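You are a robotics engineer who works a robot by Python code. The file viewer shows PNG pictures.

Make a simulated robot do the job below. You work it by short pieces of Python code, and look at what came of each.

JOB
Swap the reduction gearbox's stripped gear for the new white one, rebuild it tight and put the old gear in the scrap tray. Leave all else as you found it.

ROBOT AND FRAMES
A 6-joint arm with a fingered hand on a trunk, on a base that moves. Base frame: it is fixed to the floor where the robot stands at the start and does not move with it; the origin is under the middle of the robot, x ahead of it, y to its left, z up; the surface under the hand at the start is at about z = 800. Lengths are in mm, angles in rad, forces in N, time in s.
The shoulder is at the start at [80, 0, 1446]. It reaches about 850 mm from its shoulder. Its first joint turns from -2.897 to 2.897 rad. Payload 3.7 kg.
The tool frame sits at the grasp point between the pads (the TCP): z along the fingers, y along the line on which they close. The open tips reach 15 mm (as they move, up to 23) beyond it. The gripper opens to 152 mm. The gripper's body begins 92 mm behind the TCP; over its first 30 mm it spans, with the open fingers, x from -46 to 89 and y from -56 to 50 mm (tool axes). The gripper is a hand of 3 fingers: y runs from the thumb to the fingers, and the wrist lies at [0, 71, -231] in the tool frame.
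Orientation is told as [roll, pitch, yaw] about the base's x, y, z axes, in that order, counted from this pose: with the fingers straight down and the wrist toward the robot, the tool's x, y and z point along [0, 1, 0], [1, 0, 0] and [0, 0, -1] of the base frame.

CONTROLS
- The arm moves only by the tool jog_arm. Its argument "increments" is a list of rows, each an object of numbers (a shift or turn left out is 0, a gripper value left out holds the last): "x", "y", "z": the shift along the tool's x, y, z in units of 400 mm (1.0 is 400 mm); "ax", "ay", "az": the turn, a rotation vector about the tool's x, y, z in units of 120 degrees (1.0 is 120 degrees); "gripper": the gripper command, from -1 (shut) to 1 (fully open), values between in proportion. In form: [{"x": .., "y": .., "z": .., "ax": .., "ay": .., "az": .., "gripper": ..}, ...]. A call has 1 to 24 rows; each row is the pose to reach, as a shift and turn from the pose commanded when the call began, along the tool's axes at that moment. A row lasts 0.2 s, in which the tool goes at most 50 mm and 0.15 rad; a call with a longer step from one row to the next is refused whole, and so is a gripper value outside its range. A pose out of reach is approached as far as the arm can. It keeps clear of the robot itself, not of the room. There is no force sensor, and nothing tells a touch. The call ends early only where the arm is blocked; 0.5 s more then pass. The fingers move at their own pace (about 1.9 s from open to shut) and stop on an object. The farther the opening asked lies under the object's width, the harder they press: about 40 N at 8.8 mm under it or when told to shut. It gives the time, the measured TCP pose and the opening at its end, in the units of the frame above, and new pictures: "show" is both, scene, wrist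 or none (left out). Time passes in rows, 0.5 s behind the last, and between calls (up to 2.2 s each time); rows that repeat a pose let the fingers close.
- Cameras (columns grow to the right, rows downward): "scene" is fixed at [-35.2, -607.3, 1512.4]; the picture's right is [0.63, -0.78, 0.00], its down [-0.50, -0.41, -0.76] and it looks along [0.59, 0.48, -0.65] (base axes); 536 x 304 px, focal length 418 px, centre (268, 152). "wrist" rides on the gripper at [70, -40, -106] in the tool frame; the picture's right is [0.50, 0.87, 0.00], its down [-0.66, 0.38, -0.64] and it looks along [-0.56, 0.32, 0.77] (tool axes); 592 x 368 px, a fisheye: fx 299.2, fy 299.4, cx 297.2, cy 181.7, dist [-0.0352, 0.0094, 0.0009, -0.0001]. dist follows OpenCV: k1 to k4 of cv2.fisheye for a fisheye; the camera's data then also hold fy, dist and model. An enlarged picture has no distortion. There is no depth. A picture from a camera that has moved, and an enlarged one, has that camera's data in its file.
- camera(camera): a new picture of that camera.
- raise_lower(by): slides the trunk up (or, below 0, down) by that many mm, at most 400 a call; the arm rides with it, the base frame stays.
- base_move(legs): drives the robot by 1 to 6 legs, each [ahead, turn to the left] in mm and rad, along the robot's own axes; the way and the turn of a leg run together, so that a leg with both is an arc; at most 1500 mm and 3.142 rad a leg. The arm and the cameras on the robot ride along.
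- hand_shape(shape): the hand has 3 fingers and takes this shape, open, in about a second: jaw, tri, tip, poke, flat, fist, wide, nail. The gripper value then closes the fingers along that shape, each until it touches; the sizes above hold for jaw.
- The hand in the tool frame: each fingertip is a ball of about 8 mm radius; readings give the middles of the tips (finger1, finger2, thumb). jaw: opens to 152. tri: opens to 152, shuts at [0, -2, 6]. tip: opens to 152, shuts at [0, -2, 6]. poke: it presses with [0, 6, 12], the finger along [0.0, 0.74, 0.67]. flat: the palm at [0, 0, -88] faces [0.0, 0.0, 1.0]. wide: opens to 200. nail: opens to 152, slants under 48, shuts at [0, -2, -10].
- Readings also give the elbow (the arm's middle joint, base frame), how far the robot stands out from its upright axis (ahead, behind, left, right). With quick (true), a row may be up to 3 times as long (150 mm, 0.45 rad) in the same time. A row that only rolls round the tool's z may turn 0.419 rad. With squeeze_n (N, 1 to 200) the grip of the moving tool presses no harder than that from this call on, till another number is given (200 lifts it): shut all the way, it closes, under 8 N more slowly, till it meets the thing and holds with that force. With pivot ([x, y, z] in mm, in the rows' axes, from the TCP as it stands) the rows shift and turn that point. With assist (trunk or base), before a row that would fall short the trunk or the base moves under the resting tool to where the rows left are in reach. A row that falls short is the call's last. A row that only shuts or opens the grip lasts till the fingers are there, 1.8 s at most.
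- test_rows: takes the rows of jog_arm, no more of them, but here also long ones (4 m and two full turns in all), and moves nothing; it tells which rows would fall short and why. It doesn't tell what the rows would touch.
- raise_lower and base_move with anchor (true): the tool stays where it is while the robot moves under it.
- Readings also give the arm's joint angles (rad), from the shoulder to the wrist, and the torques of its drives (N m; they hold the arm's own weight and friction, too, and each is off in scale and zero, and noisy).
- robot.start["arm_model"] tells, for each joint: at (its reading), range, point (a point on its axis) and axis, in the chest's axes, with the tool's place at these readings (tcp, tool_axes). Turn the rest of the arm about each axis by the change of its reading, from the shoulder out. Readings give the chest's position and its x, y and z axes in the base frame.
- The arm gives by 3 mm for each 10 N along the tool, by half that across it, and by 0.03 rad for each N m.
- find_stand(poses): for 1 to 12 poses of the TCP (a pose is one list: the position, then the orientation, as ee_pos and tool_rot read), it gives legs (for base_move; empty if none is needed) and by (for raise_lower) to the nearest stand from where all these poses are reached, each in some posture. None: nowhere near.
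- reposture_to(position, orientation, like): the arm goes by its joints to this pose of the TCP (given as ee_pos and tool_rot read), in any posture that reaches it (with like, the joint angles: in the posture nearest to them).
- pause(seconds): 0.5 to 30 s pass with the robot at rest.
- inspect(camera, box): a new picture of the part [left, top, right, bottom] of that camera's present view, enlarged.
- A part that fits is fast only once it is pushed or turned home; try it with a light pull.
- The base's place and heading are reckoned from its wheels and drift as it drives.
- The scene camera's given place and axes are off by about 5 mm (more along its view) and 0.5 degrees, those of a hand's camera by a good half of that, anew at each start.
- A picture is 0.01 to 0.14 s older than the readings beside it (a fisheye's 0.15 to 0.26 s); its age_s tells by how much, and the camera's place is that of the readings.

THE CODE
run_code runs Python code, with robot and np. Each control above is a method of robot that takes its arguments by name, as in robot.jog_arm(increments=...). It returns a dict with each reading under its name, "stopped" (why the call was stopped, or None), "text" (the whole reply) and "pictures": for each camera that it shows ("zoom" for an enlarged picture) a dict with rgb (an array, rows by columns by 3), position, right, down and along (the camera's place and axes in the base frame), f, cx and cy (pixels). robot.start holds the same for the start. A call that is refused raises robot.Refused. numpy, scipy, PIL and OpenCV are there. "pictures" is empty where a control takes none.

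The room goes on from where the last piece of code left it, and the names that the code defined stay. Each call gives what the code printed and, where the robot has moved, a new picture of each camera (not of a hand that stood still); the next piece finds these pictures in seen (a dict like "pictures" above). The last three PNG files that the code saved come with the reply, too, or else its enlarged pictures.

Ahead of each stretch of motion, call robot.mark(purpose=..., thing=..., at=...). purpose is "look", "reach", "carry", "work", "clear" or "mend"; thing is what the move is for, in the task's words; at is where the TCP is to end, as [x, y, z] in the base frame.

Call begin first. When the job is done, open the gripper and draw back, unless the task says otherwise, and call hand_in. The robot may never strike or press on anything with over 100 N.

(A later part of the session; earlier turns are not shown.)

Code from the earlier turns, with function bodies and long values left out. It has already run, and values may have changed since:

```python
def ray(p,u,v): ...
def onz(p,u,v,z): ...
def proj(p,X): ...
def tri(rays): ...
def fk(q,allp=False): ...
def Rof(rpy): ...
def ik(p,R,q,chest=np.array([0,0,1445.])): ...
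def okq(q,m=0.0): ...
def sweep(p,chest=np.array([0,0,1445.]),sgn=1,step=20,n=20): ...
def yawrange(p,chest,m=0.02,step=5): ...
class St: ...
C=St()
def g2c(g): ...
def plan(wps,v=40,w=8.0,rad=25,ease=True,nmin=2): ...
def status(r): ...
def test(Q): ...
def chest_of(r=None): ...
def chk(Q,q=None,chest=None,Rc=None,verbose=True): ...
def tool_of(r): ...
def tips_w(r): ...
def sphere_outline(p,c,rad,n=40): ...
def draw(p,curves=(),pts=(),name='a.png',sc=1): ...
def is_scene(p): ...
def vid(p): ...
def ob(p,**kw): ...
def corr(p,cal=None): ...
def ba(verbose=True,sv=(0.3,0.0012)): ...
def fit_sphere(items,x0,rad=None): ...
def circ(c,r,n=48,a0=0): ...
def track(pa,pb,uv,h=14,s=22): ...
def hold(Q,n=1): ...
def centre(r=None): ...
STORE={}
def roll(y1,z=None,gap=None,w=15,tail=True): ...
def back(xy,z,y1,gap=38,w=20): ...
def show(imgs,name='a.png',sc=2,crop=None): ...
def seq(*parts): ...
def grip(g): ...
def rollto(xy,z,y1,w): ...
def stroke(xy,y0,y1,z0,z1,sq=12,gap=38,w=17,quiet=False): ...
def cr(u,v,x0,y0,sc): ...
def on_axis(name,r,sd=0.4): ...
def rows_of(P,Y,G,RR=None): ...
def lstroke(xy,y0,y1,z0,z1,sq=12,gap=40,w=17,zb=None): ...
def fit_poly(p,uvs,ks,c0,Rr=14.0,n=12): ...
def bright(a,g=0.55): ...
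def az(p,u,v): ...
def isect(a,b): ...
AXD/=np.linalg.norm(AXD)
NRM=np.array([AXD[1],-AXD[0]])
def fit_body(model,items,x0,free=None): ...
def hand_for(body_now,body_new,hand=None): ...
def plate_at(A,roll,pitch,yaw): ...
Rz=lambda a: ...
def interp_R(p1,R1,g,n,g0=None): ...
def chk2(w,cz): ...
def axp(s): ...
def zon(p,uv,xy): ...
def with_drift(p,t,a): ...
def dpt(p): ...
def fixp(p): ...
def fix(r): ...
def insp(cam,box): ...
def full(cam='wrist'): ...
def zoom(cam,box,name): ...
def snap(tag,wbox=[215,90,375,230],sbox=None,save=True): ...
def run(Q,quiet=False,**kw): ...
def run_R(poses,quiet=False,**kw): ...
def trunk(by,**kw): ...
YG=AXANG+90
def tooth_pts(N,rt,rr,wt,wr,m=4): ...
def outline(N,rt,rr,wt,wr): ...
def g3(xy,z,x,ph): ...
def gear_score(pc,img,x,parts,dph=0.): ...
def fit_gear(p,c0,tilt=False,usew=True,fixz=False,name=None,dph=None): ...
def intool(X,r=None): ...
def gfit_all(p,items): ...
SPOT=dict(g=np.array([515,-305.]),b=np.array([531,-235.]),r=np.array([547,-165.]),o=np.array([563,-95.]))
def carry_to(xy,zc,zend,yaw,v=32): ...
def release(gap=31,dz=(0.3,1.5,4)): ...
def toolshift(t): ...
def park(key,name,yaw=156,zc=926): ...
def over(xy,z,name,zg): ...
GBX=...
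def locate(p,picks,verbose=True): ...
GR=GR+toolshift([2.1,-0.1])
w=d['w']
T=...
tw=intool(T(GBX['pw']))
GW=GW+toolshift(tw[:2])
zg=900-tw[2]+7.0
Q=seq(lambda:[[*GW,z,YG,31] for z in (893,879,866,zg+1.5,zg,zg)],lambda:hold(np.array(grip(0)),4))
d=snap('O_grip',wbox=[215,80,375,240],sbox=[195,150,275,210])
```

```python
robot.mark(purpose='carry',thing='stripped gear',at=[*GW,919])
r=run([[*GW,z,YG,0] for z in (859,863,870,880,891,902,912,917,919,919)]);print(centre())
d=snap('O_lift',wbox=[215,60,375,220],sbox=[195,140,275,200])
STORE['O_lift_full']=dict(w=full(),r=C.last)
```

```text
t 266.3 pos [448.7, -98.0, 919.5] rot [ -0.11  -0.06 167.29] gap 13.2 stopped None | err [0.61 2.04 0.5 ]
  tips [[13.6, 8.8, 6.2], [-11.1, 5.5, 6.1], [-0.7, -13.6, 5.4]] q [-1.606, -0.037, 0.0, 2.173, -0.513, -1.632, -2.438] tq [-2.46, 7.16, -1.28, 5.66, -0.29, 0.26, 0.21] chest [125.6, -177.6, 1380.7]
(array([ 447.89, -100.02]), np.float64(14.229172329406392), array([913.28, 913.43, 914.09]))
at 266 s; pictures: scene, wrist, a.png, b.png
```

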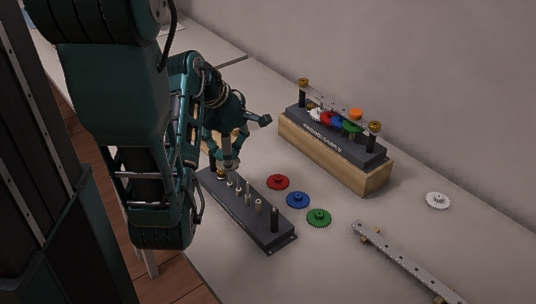

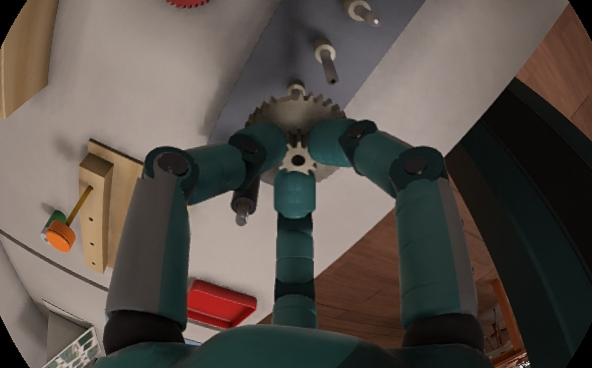

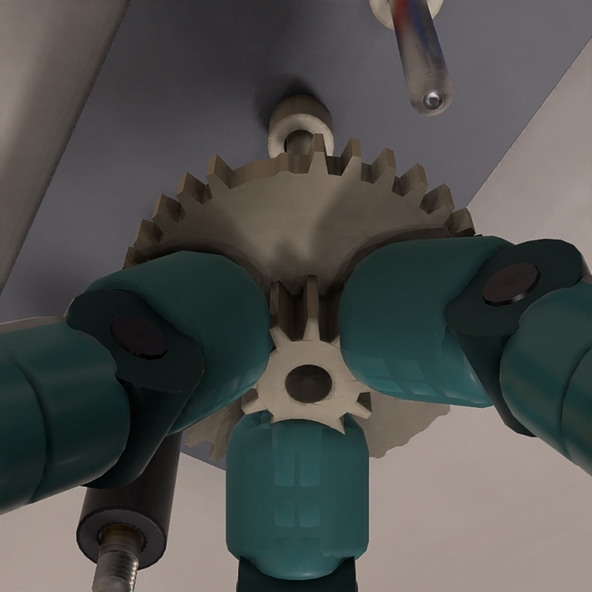

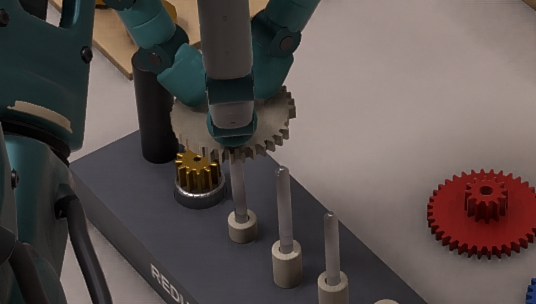

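```python
for tag,uv in [('R_grip',(104,527)),('O_grip',(190,436)),('R_over',(184,476.5))]:
    w_=STORE[tag]['w'];print(tag,fit_gear(w_,onz(corr(w_),*uv,843),usew=False,fixz=True))
park('o','stripped gear',yaw=163)
WG=np.array([737.5,-488.5])
Q=plan([(*SPOT['o'],900,162,31),(545,-370,965,142,31),(600,-465,975,135,31)],v=42,w=8,rad=45)
print(chk(Q,verbose=False)[0],len(Q))
ch,Rc=chest_of()
for z in (975,):
    chk([[600,-465,865,135,0],[680,-487,860,138,0],[*WG,850,140,0],[*WG,822,140,0]],q=[-0.5,0.4,0,1.5,-0.3,-1.3,-2.6],chest=ch-[0,0,110])
```

```text
R_grip {'c': array([456.24, -63.61, 843.  ]), 'php': np.float64(17.76206707260358), 'phw': np.float64(3.6021862698850464), 'tilt': array([0., 0.]), 'score': np.float64(0.7987598497026672)}
O_grip {'c': array([457.26, -62.88, 843.  ]), 'php': np.float64(17.22418789577727), 'phw': np.float64(2.7635266232814493), 'tilt': array([0., 0.]), 'score': np.float64(0.6702711810296532)}
R_over {'c': array([457.27, -64.24, 843.  ]), 'php': np.float64(17.2501092057623), 'phw': np.float64(0.4366534206483322), 'tilt': array([0., 0.]), 'score': np.float64(0.7215396979255725)}
{'c': array([562.55, -95.06, 815.  ]), 'php': np.float64(4.766619983799256), 'phw': np.float64(8.383237328083906), 'tilt': array([0., 0.]), 'score': np.float64(0.7355672595907521)} [1.73 0.67 9.4 ]
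True 12
[ 600. -465.  865.  135.    0.] [-0.53  0.45  1.72 -0.23 -1.5  -2.85] OK
[ 680. -487.  860.  138.    0.] [-0.55  0.67  1.28 -0.22 -1.29 -2.83] OK
[ 737.5 -488.5  850.   140.     0. ] [-0.59  0.88  0.83 -0.24 -1.05 -2.77] OK
[ 737.5 -488.5  822.   140.     0. ] [-0.59  0.89  0.7  -0.26 -0.93 -2.73] OK
at 271 s; pictures: scene, wrist, c.png
```

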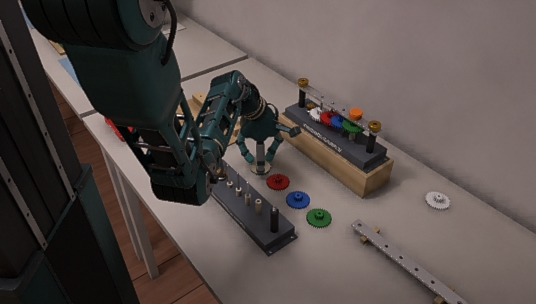

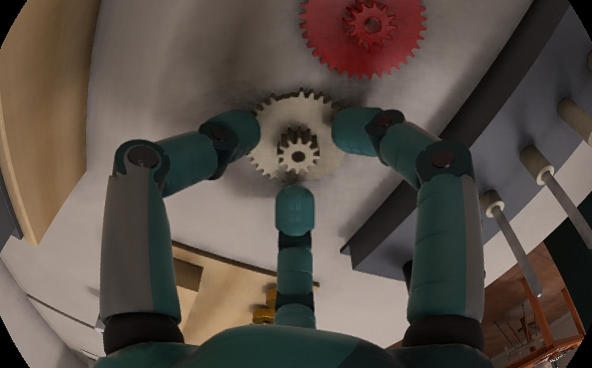

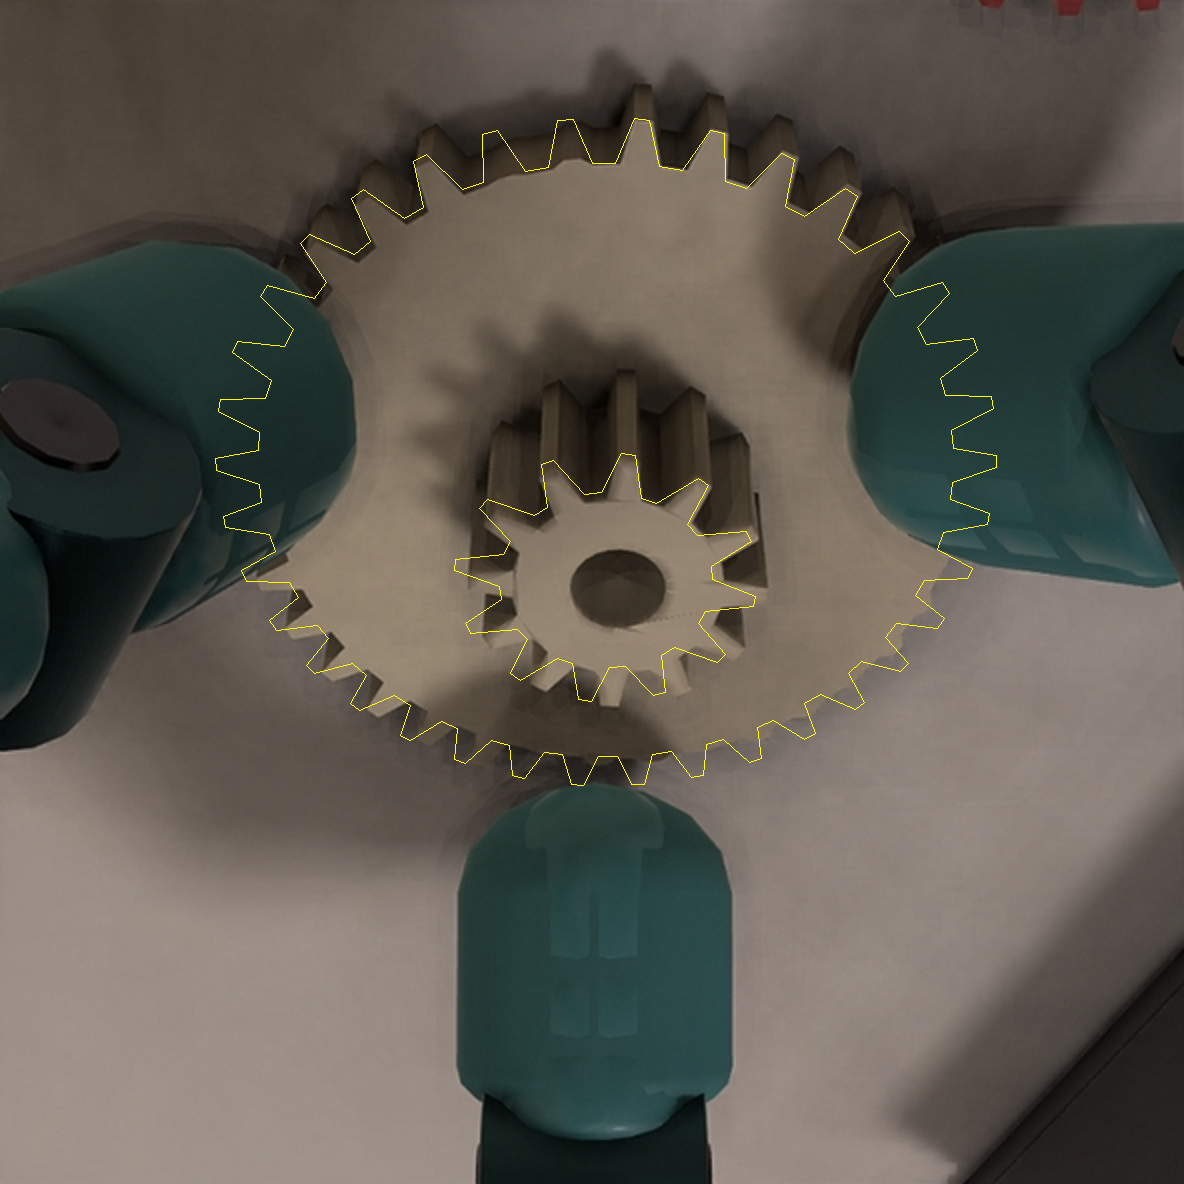

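```python
robot.mark(purpose='reach',thing='new white gear',at=[*WG,822])
Q=plan([(*SPOT['o'],870,162,31),(530,-370,880,140,31),(600,-475,880,134,31)],v=42,w=8,rad=50)
assert chk(Q,verbose=False)[0]
r=run(Q)
r=trunk(-110,anchor=True)
Q=hold(plan([(*WG,872,138,31),(*WG,850,138,31)],v=38,w=8,rad=15),2)
assert chk(Q,verbose=False)[0]
r=run(Q)
d=snap('W_over',wbox=[200,40,390,230],sbox=[400,170,480,230],save=False);show([d['w']],'a.png',2);show([d['s']],'b.png',2)
```

```text
t 274.0 pos [599.4, -473.8, 882.3] rot [  0.11  -0.11 134.06] gap 31.5 stopped None | err [-0.6  1.2  2.3]
  tips [[20.3, 12.1, 5.5], [-21.4, 12.7, 6.0], [0.2, -23.8, 6.4]] q [-0.513, 0.384, 0.0, 1.445, -0.248, -1.176, -2.766] tq [-2.83, 12.83, -1.19, 6.23, -0.18, 0.56, 0.35] chest [125.5, -177.4, 1380.7]
t 276.2 pos [600.0, -474.6, 882.2] rot [  0.     0.   134.06] gap 31.5 stopped None | err [0.  0.4 2.2]
  tips [[20.3, 12.1, 5.5], [-21.4, 12.7, 6.0], [0.2, -23.8, 6.4]] q [-0.513, 0.483, 0.0, 1.716, -0.23, -1.532, -2.855] tq [-2.67, 13.56, -1.37, 5.35, 0.0, 0.59, 0.3] chest [123.7, -177.6, 1272.6]
t 277.8 pos [738.3, -486.9, 852.1] rot [ -0.06   0.17 137.9 ] gap 31.5 stopped None | err [0.8 1.6 2.1]
  tips [[20.3, 12.1, 5.5], [-21.4, 12.7, 6.0], [0.2, -23.8, 6.4]] q [-0.59, 0.888, 0.0, 0.799, -0.272, -1.037, -2.716] tq [-2.49, 17.98, -1.32, 6.09, -0.03, 0.51, 0.27] chest [123.4, -177.4, 1272.7]
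at 278 s; pictures: scene, wrist, a.png, b.png
```

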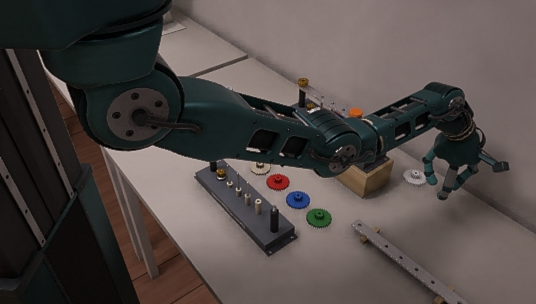

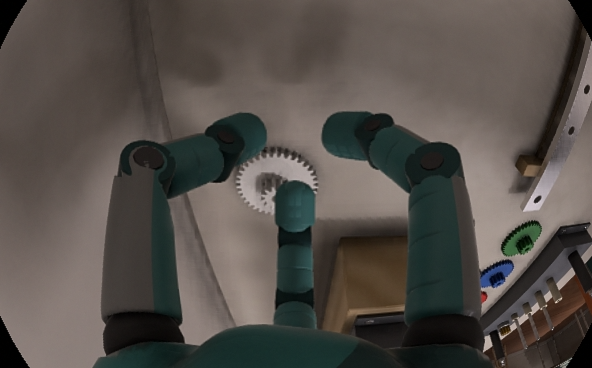

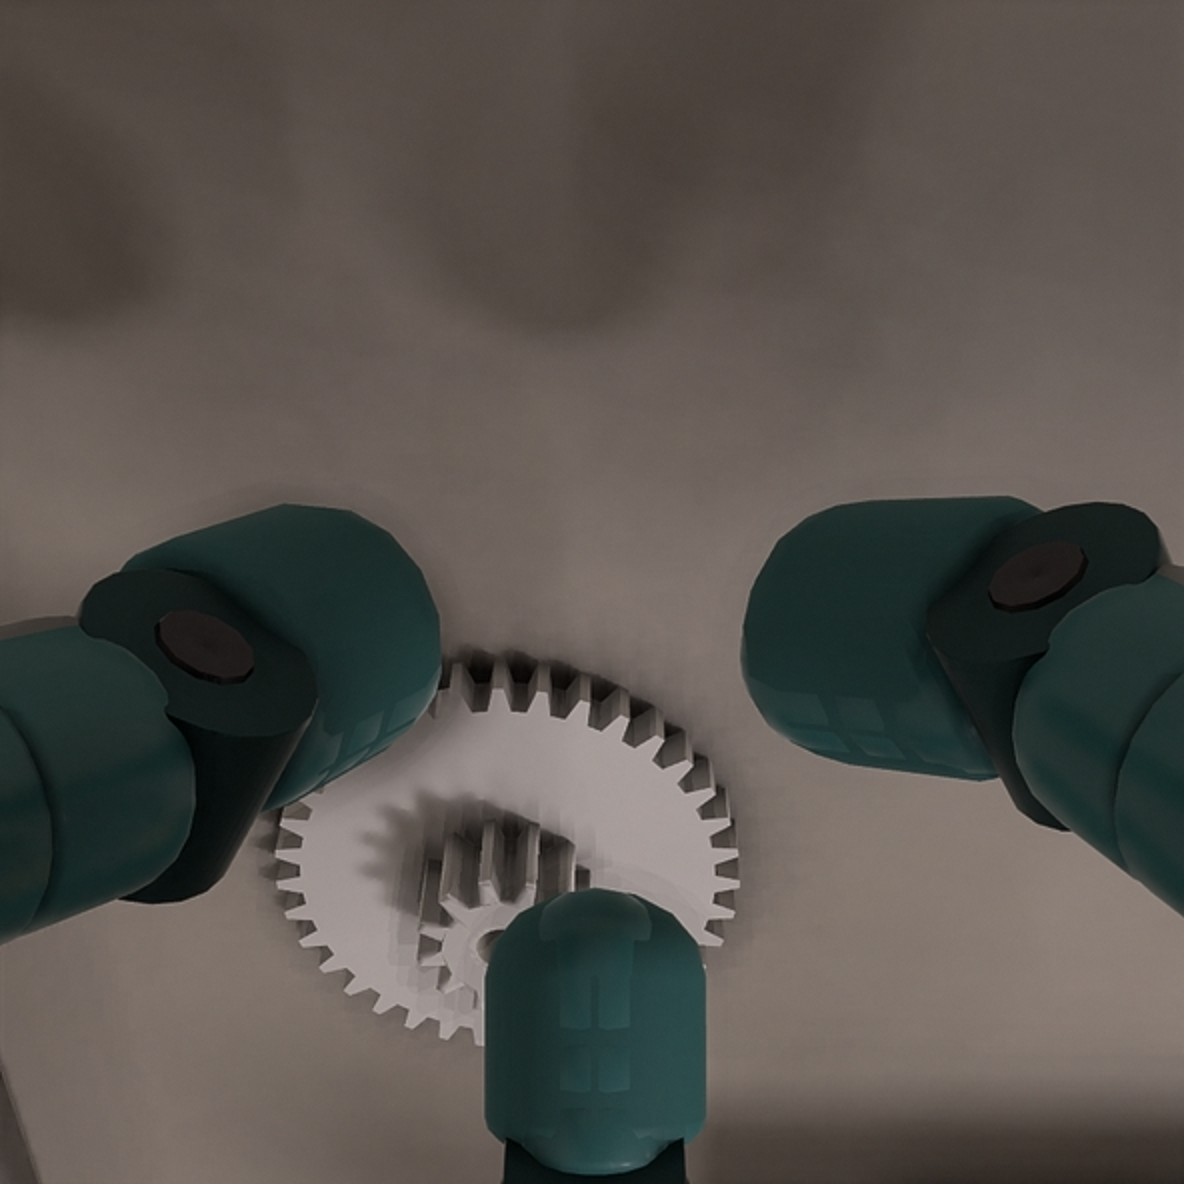

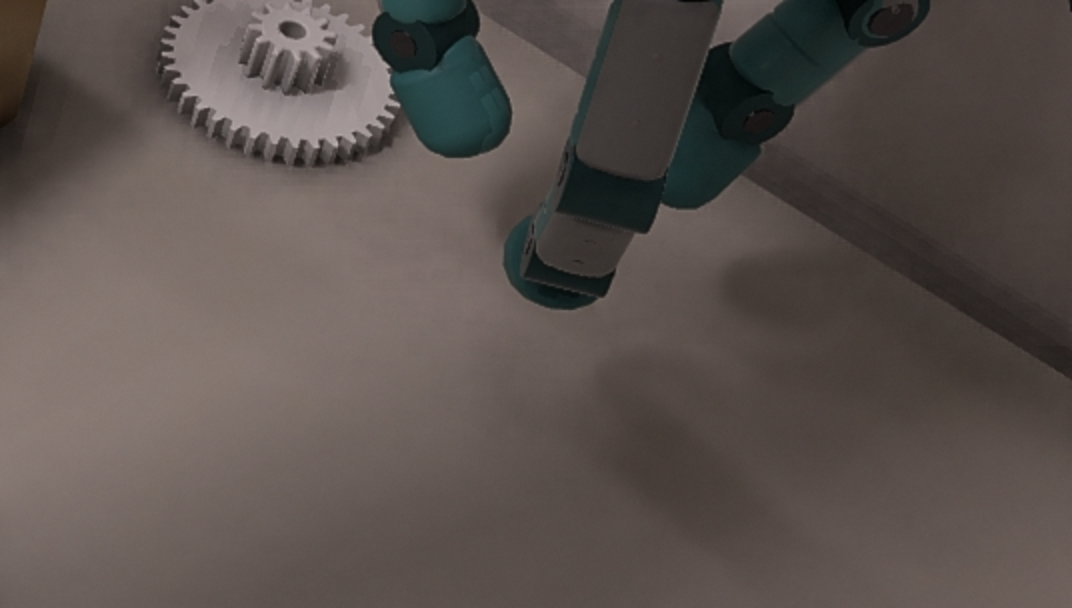

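```python
import inspect as _i
from PIL import Image
ps=robot.camera(camera='scene')['pictures']['scene']; pw=robot.camera(camera='wrist')['pictures']['wrist']
Image.fromarray(ps['rgb']).resize((1608,912),Image.LANCZOS).save('s.png')
Image.fromarray(pw['rgb']).resize((1480,920),Image.LANCZOS).save('w.png')
```

```text
at 278 s; pictures: s.png, w.png
```

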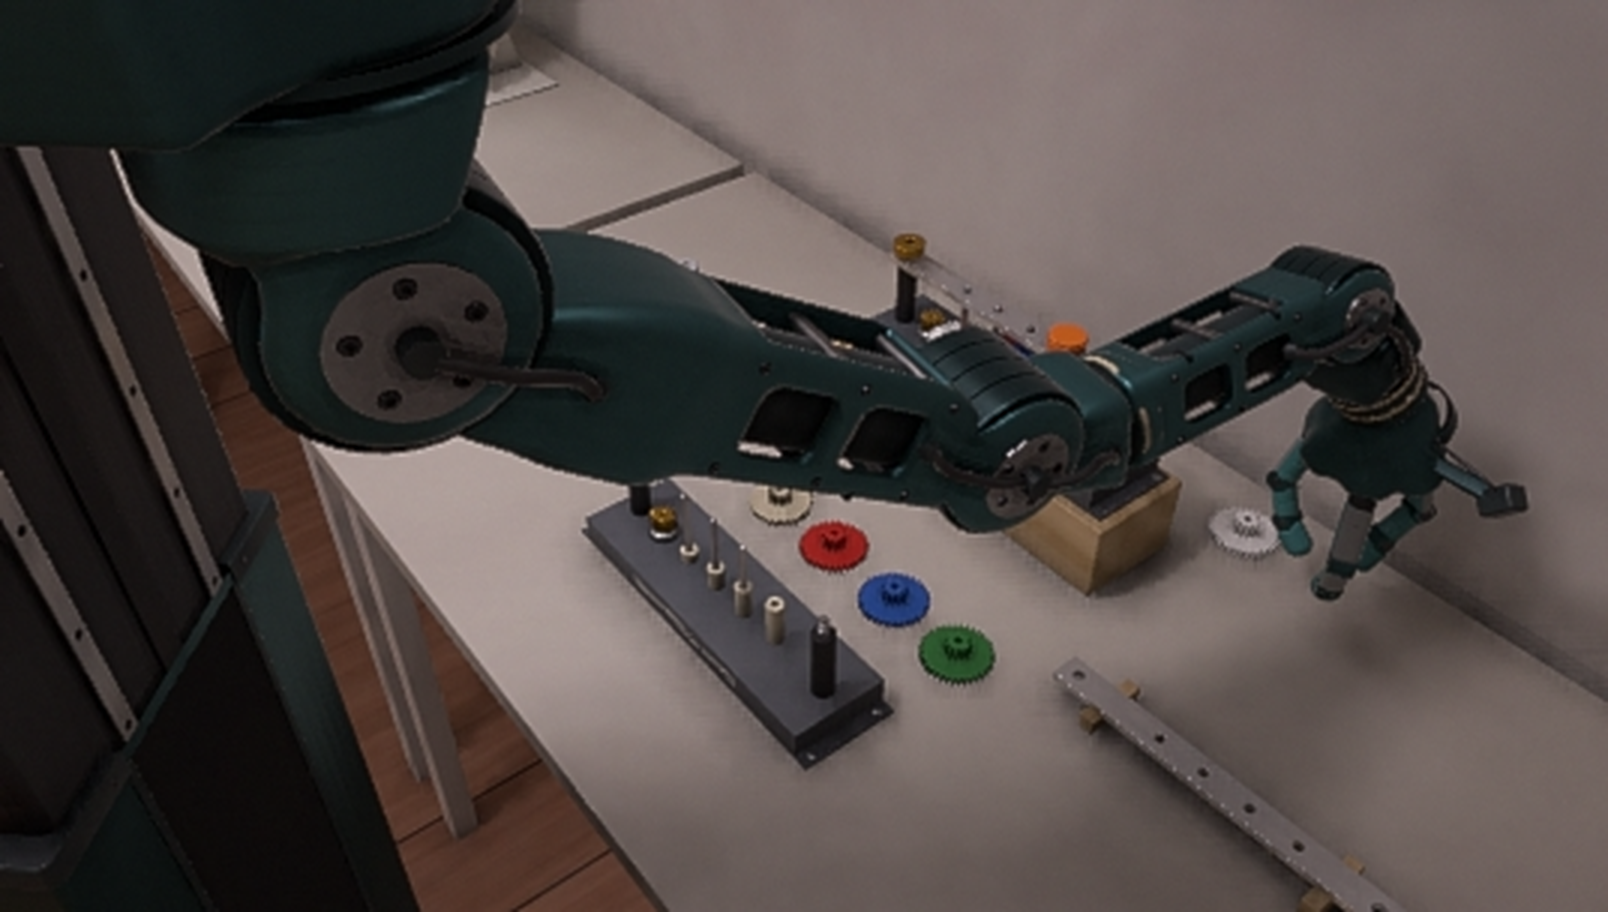

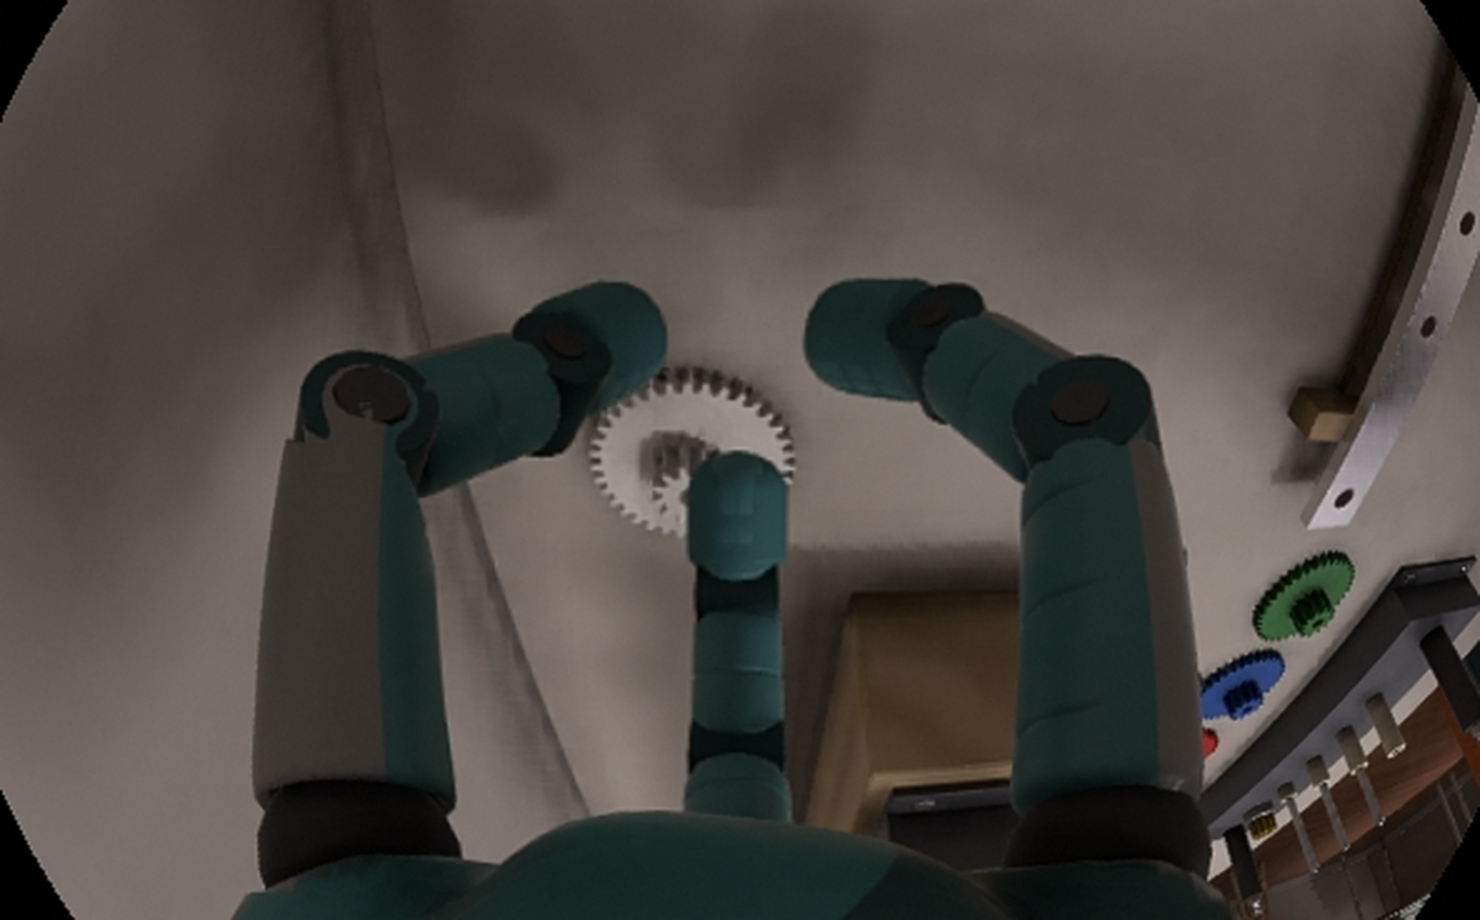

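```python
w=insp('wrist',[225,135,335,235]); s=insp('scene',[385,150,445,200])
pc=corr(w)
print(w['rgb'].shape,w['f'],s['rgb'].shape)
Image.fromarray(w['rgb']).resize((w['rgb'].shape[1]*2,w['rgb'].shape[0]*2),Image.BICUBIC).save('a.png')
Image.fromarray(s['rgb']).resize((s['rgb'].shape[1]*2,s['rgb'].shape[0]*2),Image.BICUBIC).save('b.png')
WZ,SZ=w,s
```

```text
(592, 592, 3) 1564.4 (304, 536, 3)
at 278 s; pictures: a.png, b.png
```

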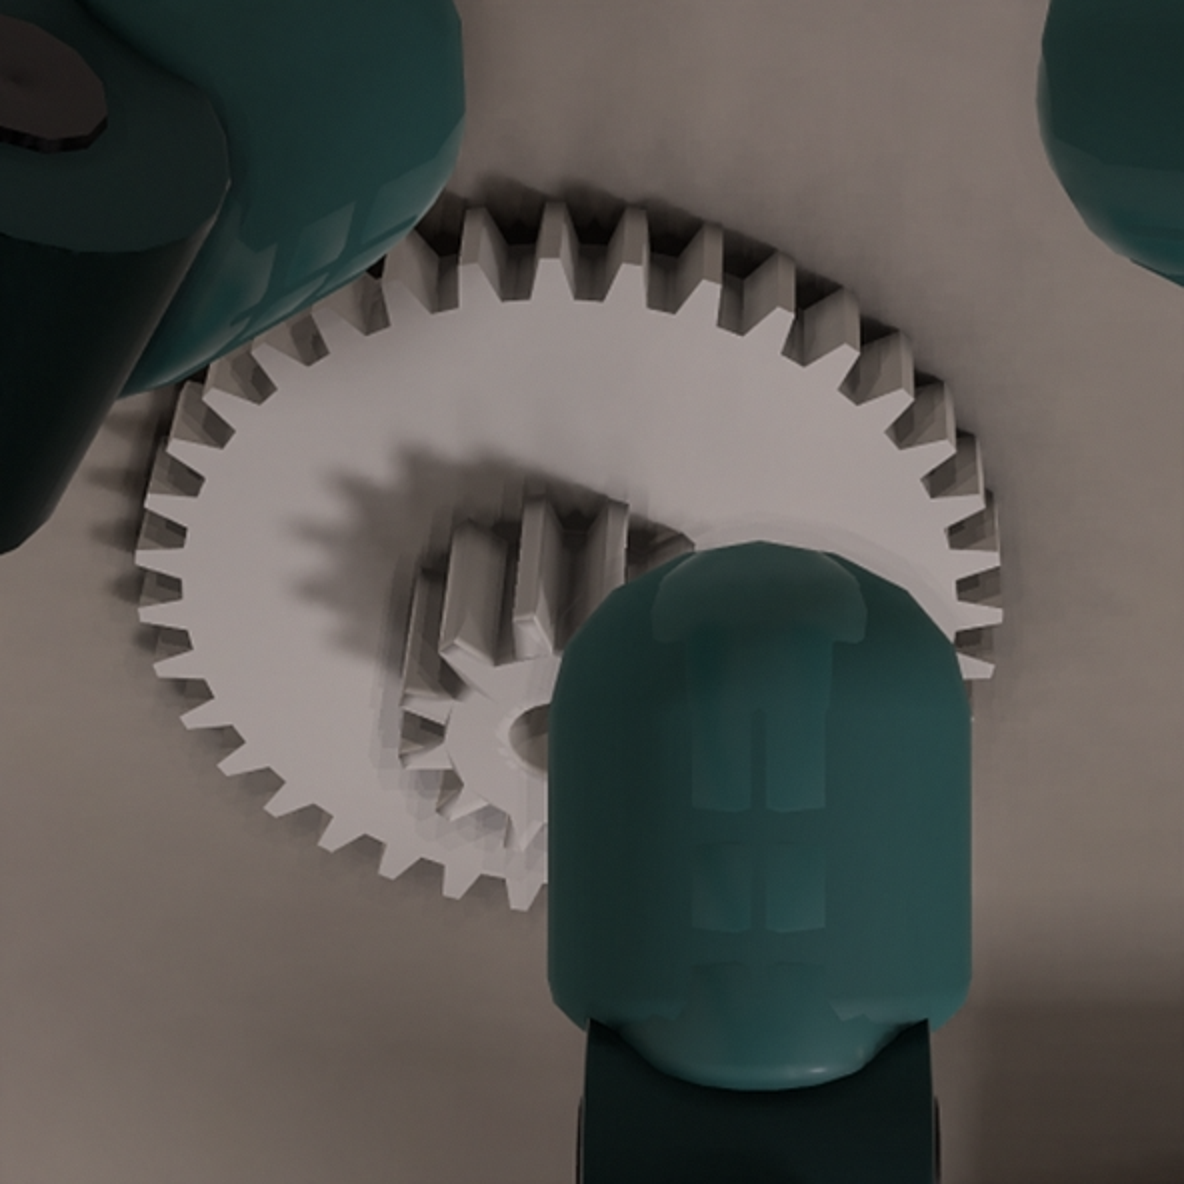

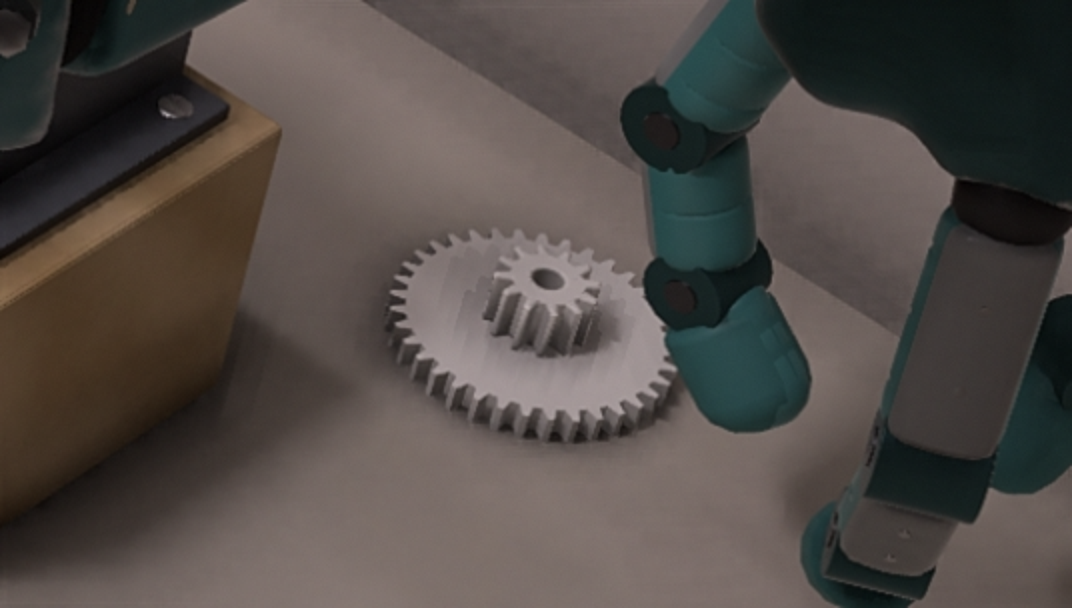

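```python
pc=corr(WZ);sc_=corr(SZ)
c0=onz(pc,558/2-.25,740/2-.25,815.3);print(c0, onz(sc_,547/2,279/2,815.3))
for z in (813,815,817):
    g=fit_gear(WZ,onz(pc,558/2-.25,740/2-.25,z),fixz=False,name='a.png');print(g)
gs=fit_gear(SZ,onz(sc_,547/2-.25,279/2-.25,815.3),fixz=True,name='b.png');print(gs)
print('table edge',onz(sc_,365/2,0,798.5),onz(sc_,895/2,335/2,798.5))
print('block corner foot',onz(sc_,222/2,378/2,798.5), zon(sc_,(280/2,127/2),onz(sc_,222/2,378/2,798.5)[:2]))
pwc=corr(fixp(pw))
for uv in [(372,0),(430,350),(520,680),(590,810),(325,0),(355,300),(440,520),(520,770)]:
    print(uv,onz(pwc,uv[0]/2.5,uv[1]/2.5,798.5))
print([ (k,np.round(v,1)) for k,v in [('n of gear',np.dot(g['c'][:2],NRM[:2]))]])
```

```text
[ 760.98 -439.01  815.3 ] [ 773.65 -415.24  815.3 ]
{'c': array([ 760.82, -439.09,  815.  ]), 'php': np.float64(0.33082619687755566), 'phw': np.float64(8.136889405984519), 'tilt': array([0., 0.]), 'score': np.float64(1.0422488378401897)}
{'c': array([ 760.82, -439.09,  815.  ]), 'php': np.float64(0.3335604876674989), 'phw': np.float64(8.137381982868718), 'tilt': array([0., 0.]), 'score': np.float64(1.0422487567995693)}
{'c': array([ 760.81, -439.09,  815.  ]), 'php': np.float64(0.33591666701998757), 'phw': np.float64(8.13595323741198), 'tilt': array([0., 0.]), 'score': np.float64(1.0422497861115092)}
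{'c': array([ 773.34, -415.19,  815.3 ]), 'php': np.float64(0.5373602300290077), 'phw': np.float64(0.5787625522909047), 'tilt': array([0., 0.]), 'score': np.float64(0.8294458526065078)}
table edge [ 852.62 -342.03  798.5 ] [ 822.16 -472.59  798.5 ]
block corner foot [ 724.04 -372.18  798.5 ] (np.float64(867.4), 1.66)
(372, 0) [ 799.76 -580.49  798.5 ]
(430, 350) [ 821.42 -489.59  798.5 ]
(520, 680) [ 861.83 -337.34  798.5 ]
(590, 810) [ 884.37 -200.99  798.5 ]
(325, 0) [ 811.19 -585.75  798.5 ]
(355, 300) [ 836.48 -509.94  798.5 ]
(440, 520) [ 848.87 -429.84  798.5 ]
(520, 770) [ 902.63 -253.84  798.5 ]
[('n of gear', np.float64(839.1))]
at 278 s; pictures: a.png, b.png
```

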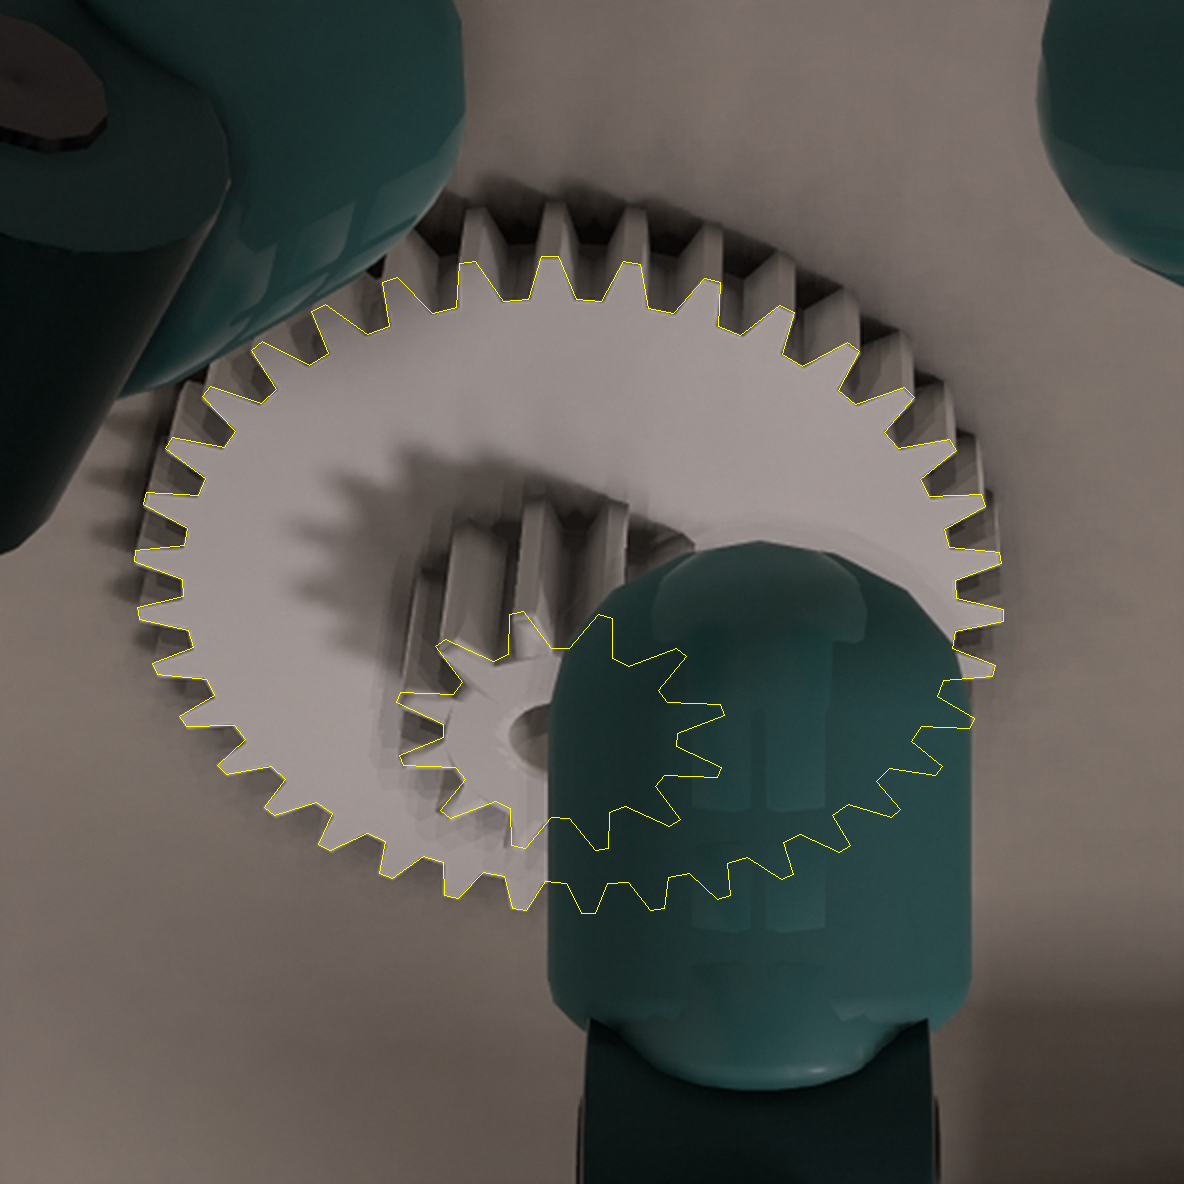

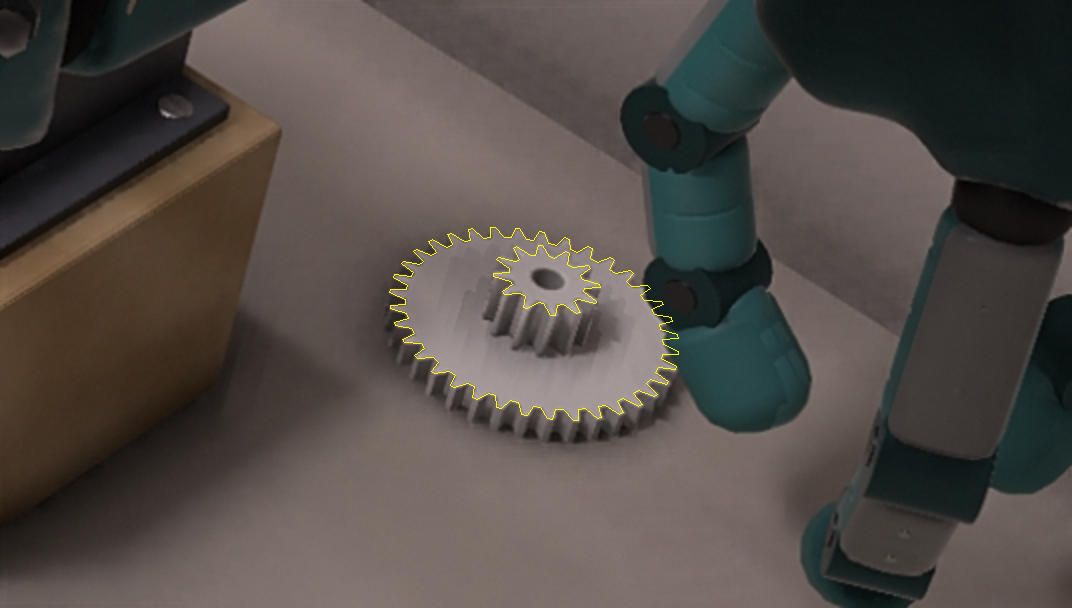

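```python
print(WZ.get('age_s'),SZ.get('age_s'),pw.get('age_s'),ps.get('age_s'))
r=fix(robot.pause(seconds=0.5));C.last=r;status(r)
w=insp('wrist',[215,135,345,265]); s=insp('scene',[375,140,445,200])
WZ,SZ=w,s
show([w],'a.png',2);show([s],'b.png',2)
```

```text
0.245 0.122 0.245 0.122
t 278.5 pos [738.4, -487.0, 851.8] rot [ -0.06   0.17 137.9 ] gap 31.5 stopped None | err [0.9 1.5 1.8]
  tips [[20.3, 12.1, 5.5], [-21.4, 12.7, 6.0], [0.2, -23.8, 6.4]] q [-0.59, 0.887, 0.0, 0.801, -0.272, -1.037, -2.714] tq [-2.61, 18.38, -1.34, 5.98, -0.11, 0.42, 0.26] chest [123.7, -177.5, 1272.7]
at 279 s; pictures: scene, wrist, a.png, b.png
```

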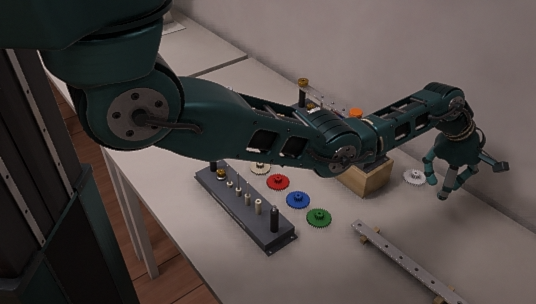

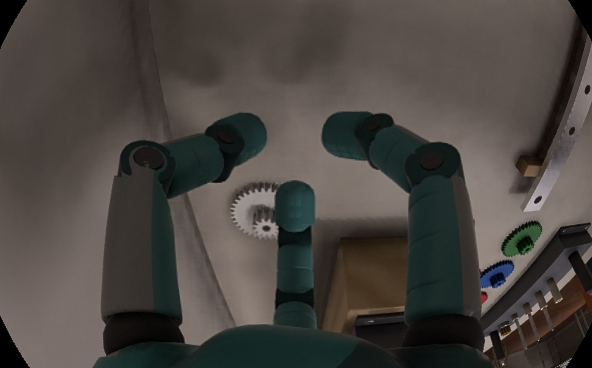

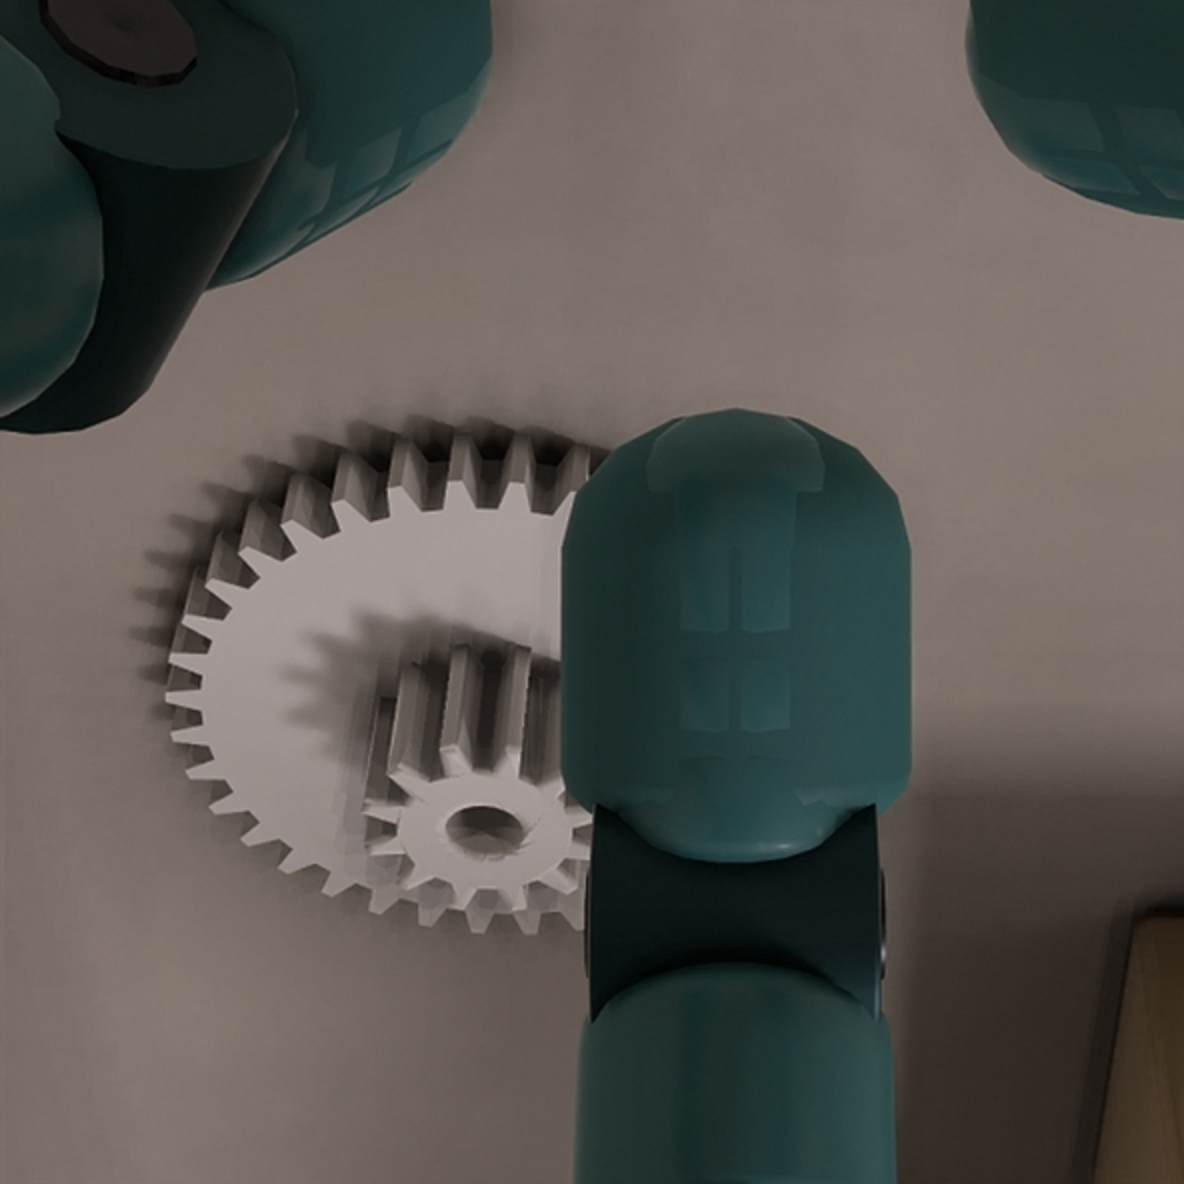

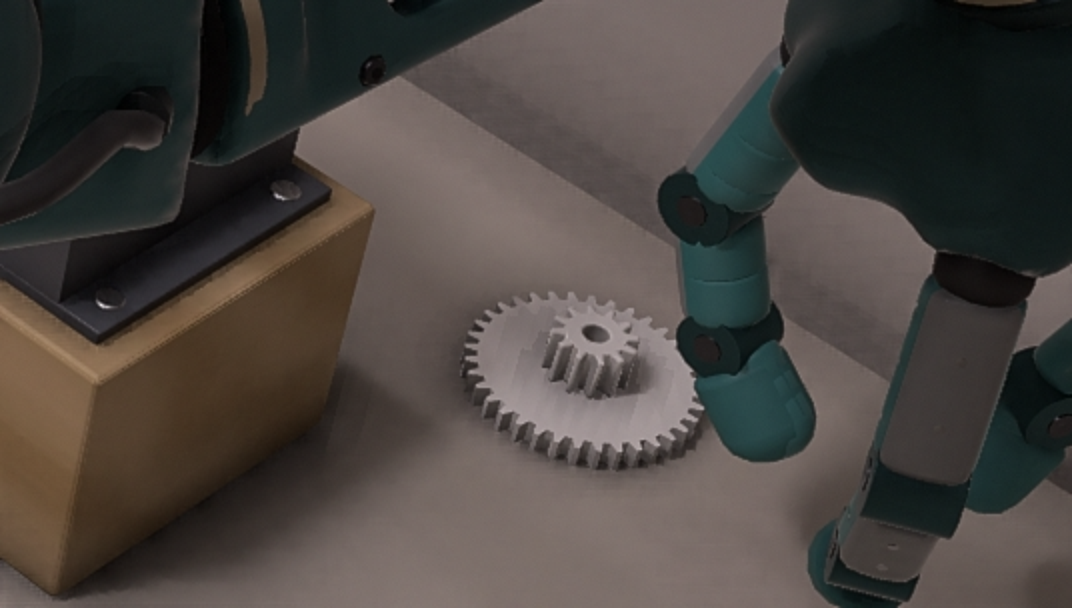

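```python
pc=corr(WZ);sc_=corr(SZ)
g=fit_gear(WZ,onz(pc,485/2-.25,832/2-.25,815.),fixz=False,name='a.png');print(g)
gs=fit_gear(SZ,onz(sc_,594/2-.25,333/2-.25,815.3),fixz=True);print(gs)
WG=g
print('block feet',onz(sc_,55/2,597/2,798.5),onz(sc_,325/2,412/2,798.5), 'wrist',onz(pc,1140/2,908/2,798.5))
# reach
for chest_z in (1272.7,1240,1200,1160):
    c0,Rc=chest_of();c=np.array([c0[0],c0[1],chest_z])
    print(chest_z,[ (z,yawrange([*g['c'][:2],z],c)) for z in (822,)])
```

```text
{'c': array([ 774.86, -412.62,  815.71]), 'php': np.float64(1.6911216311247668), 'phw': np.float64(0.714750162395685), 'tilt': array([0., 0.]), 'score': np.float64(1.112949264301113)}
{'c': array([ 773.22, -415.  ,  815.3 ]), 'php': np.float64(0.6008173903106366), 'phw': np.float64(0.7304281986371048), 'tilt': array([0., 0.]), 'score': np.float64(0.7806600487106595)}
block feet [ 629.84 -351.25  798.5 ] [ 725.39 -371.5   798.5 ] wrist [ 723.55 -370.24  798.5 ]
1272.7 [(822, [None, None])]
1240 [(822, [None, None])]
1200 [(822, [(-120, -170), (120, 170)])]
1160 [(822, [(-110, -170), (110, 170)])]
at 279 s; pictures: a.png
```

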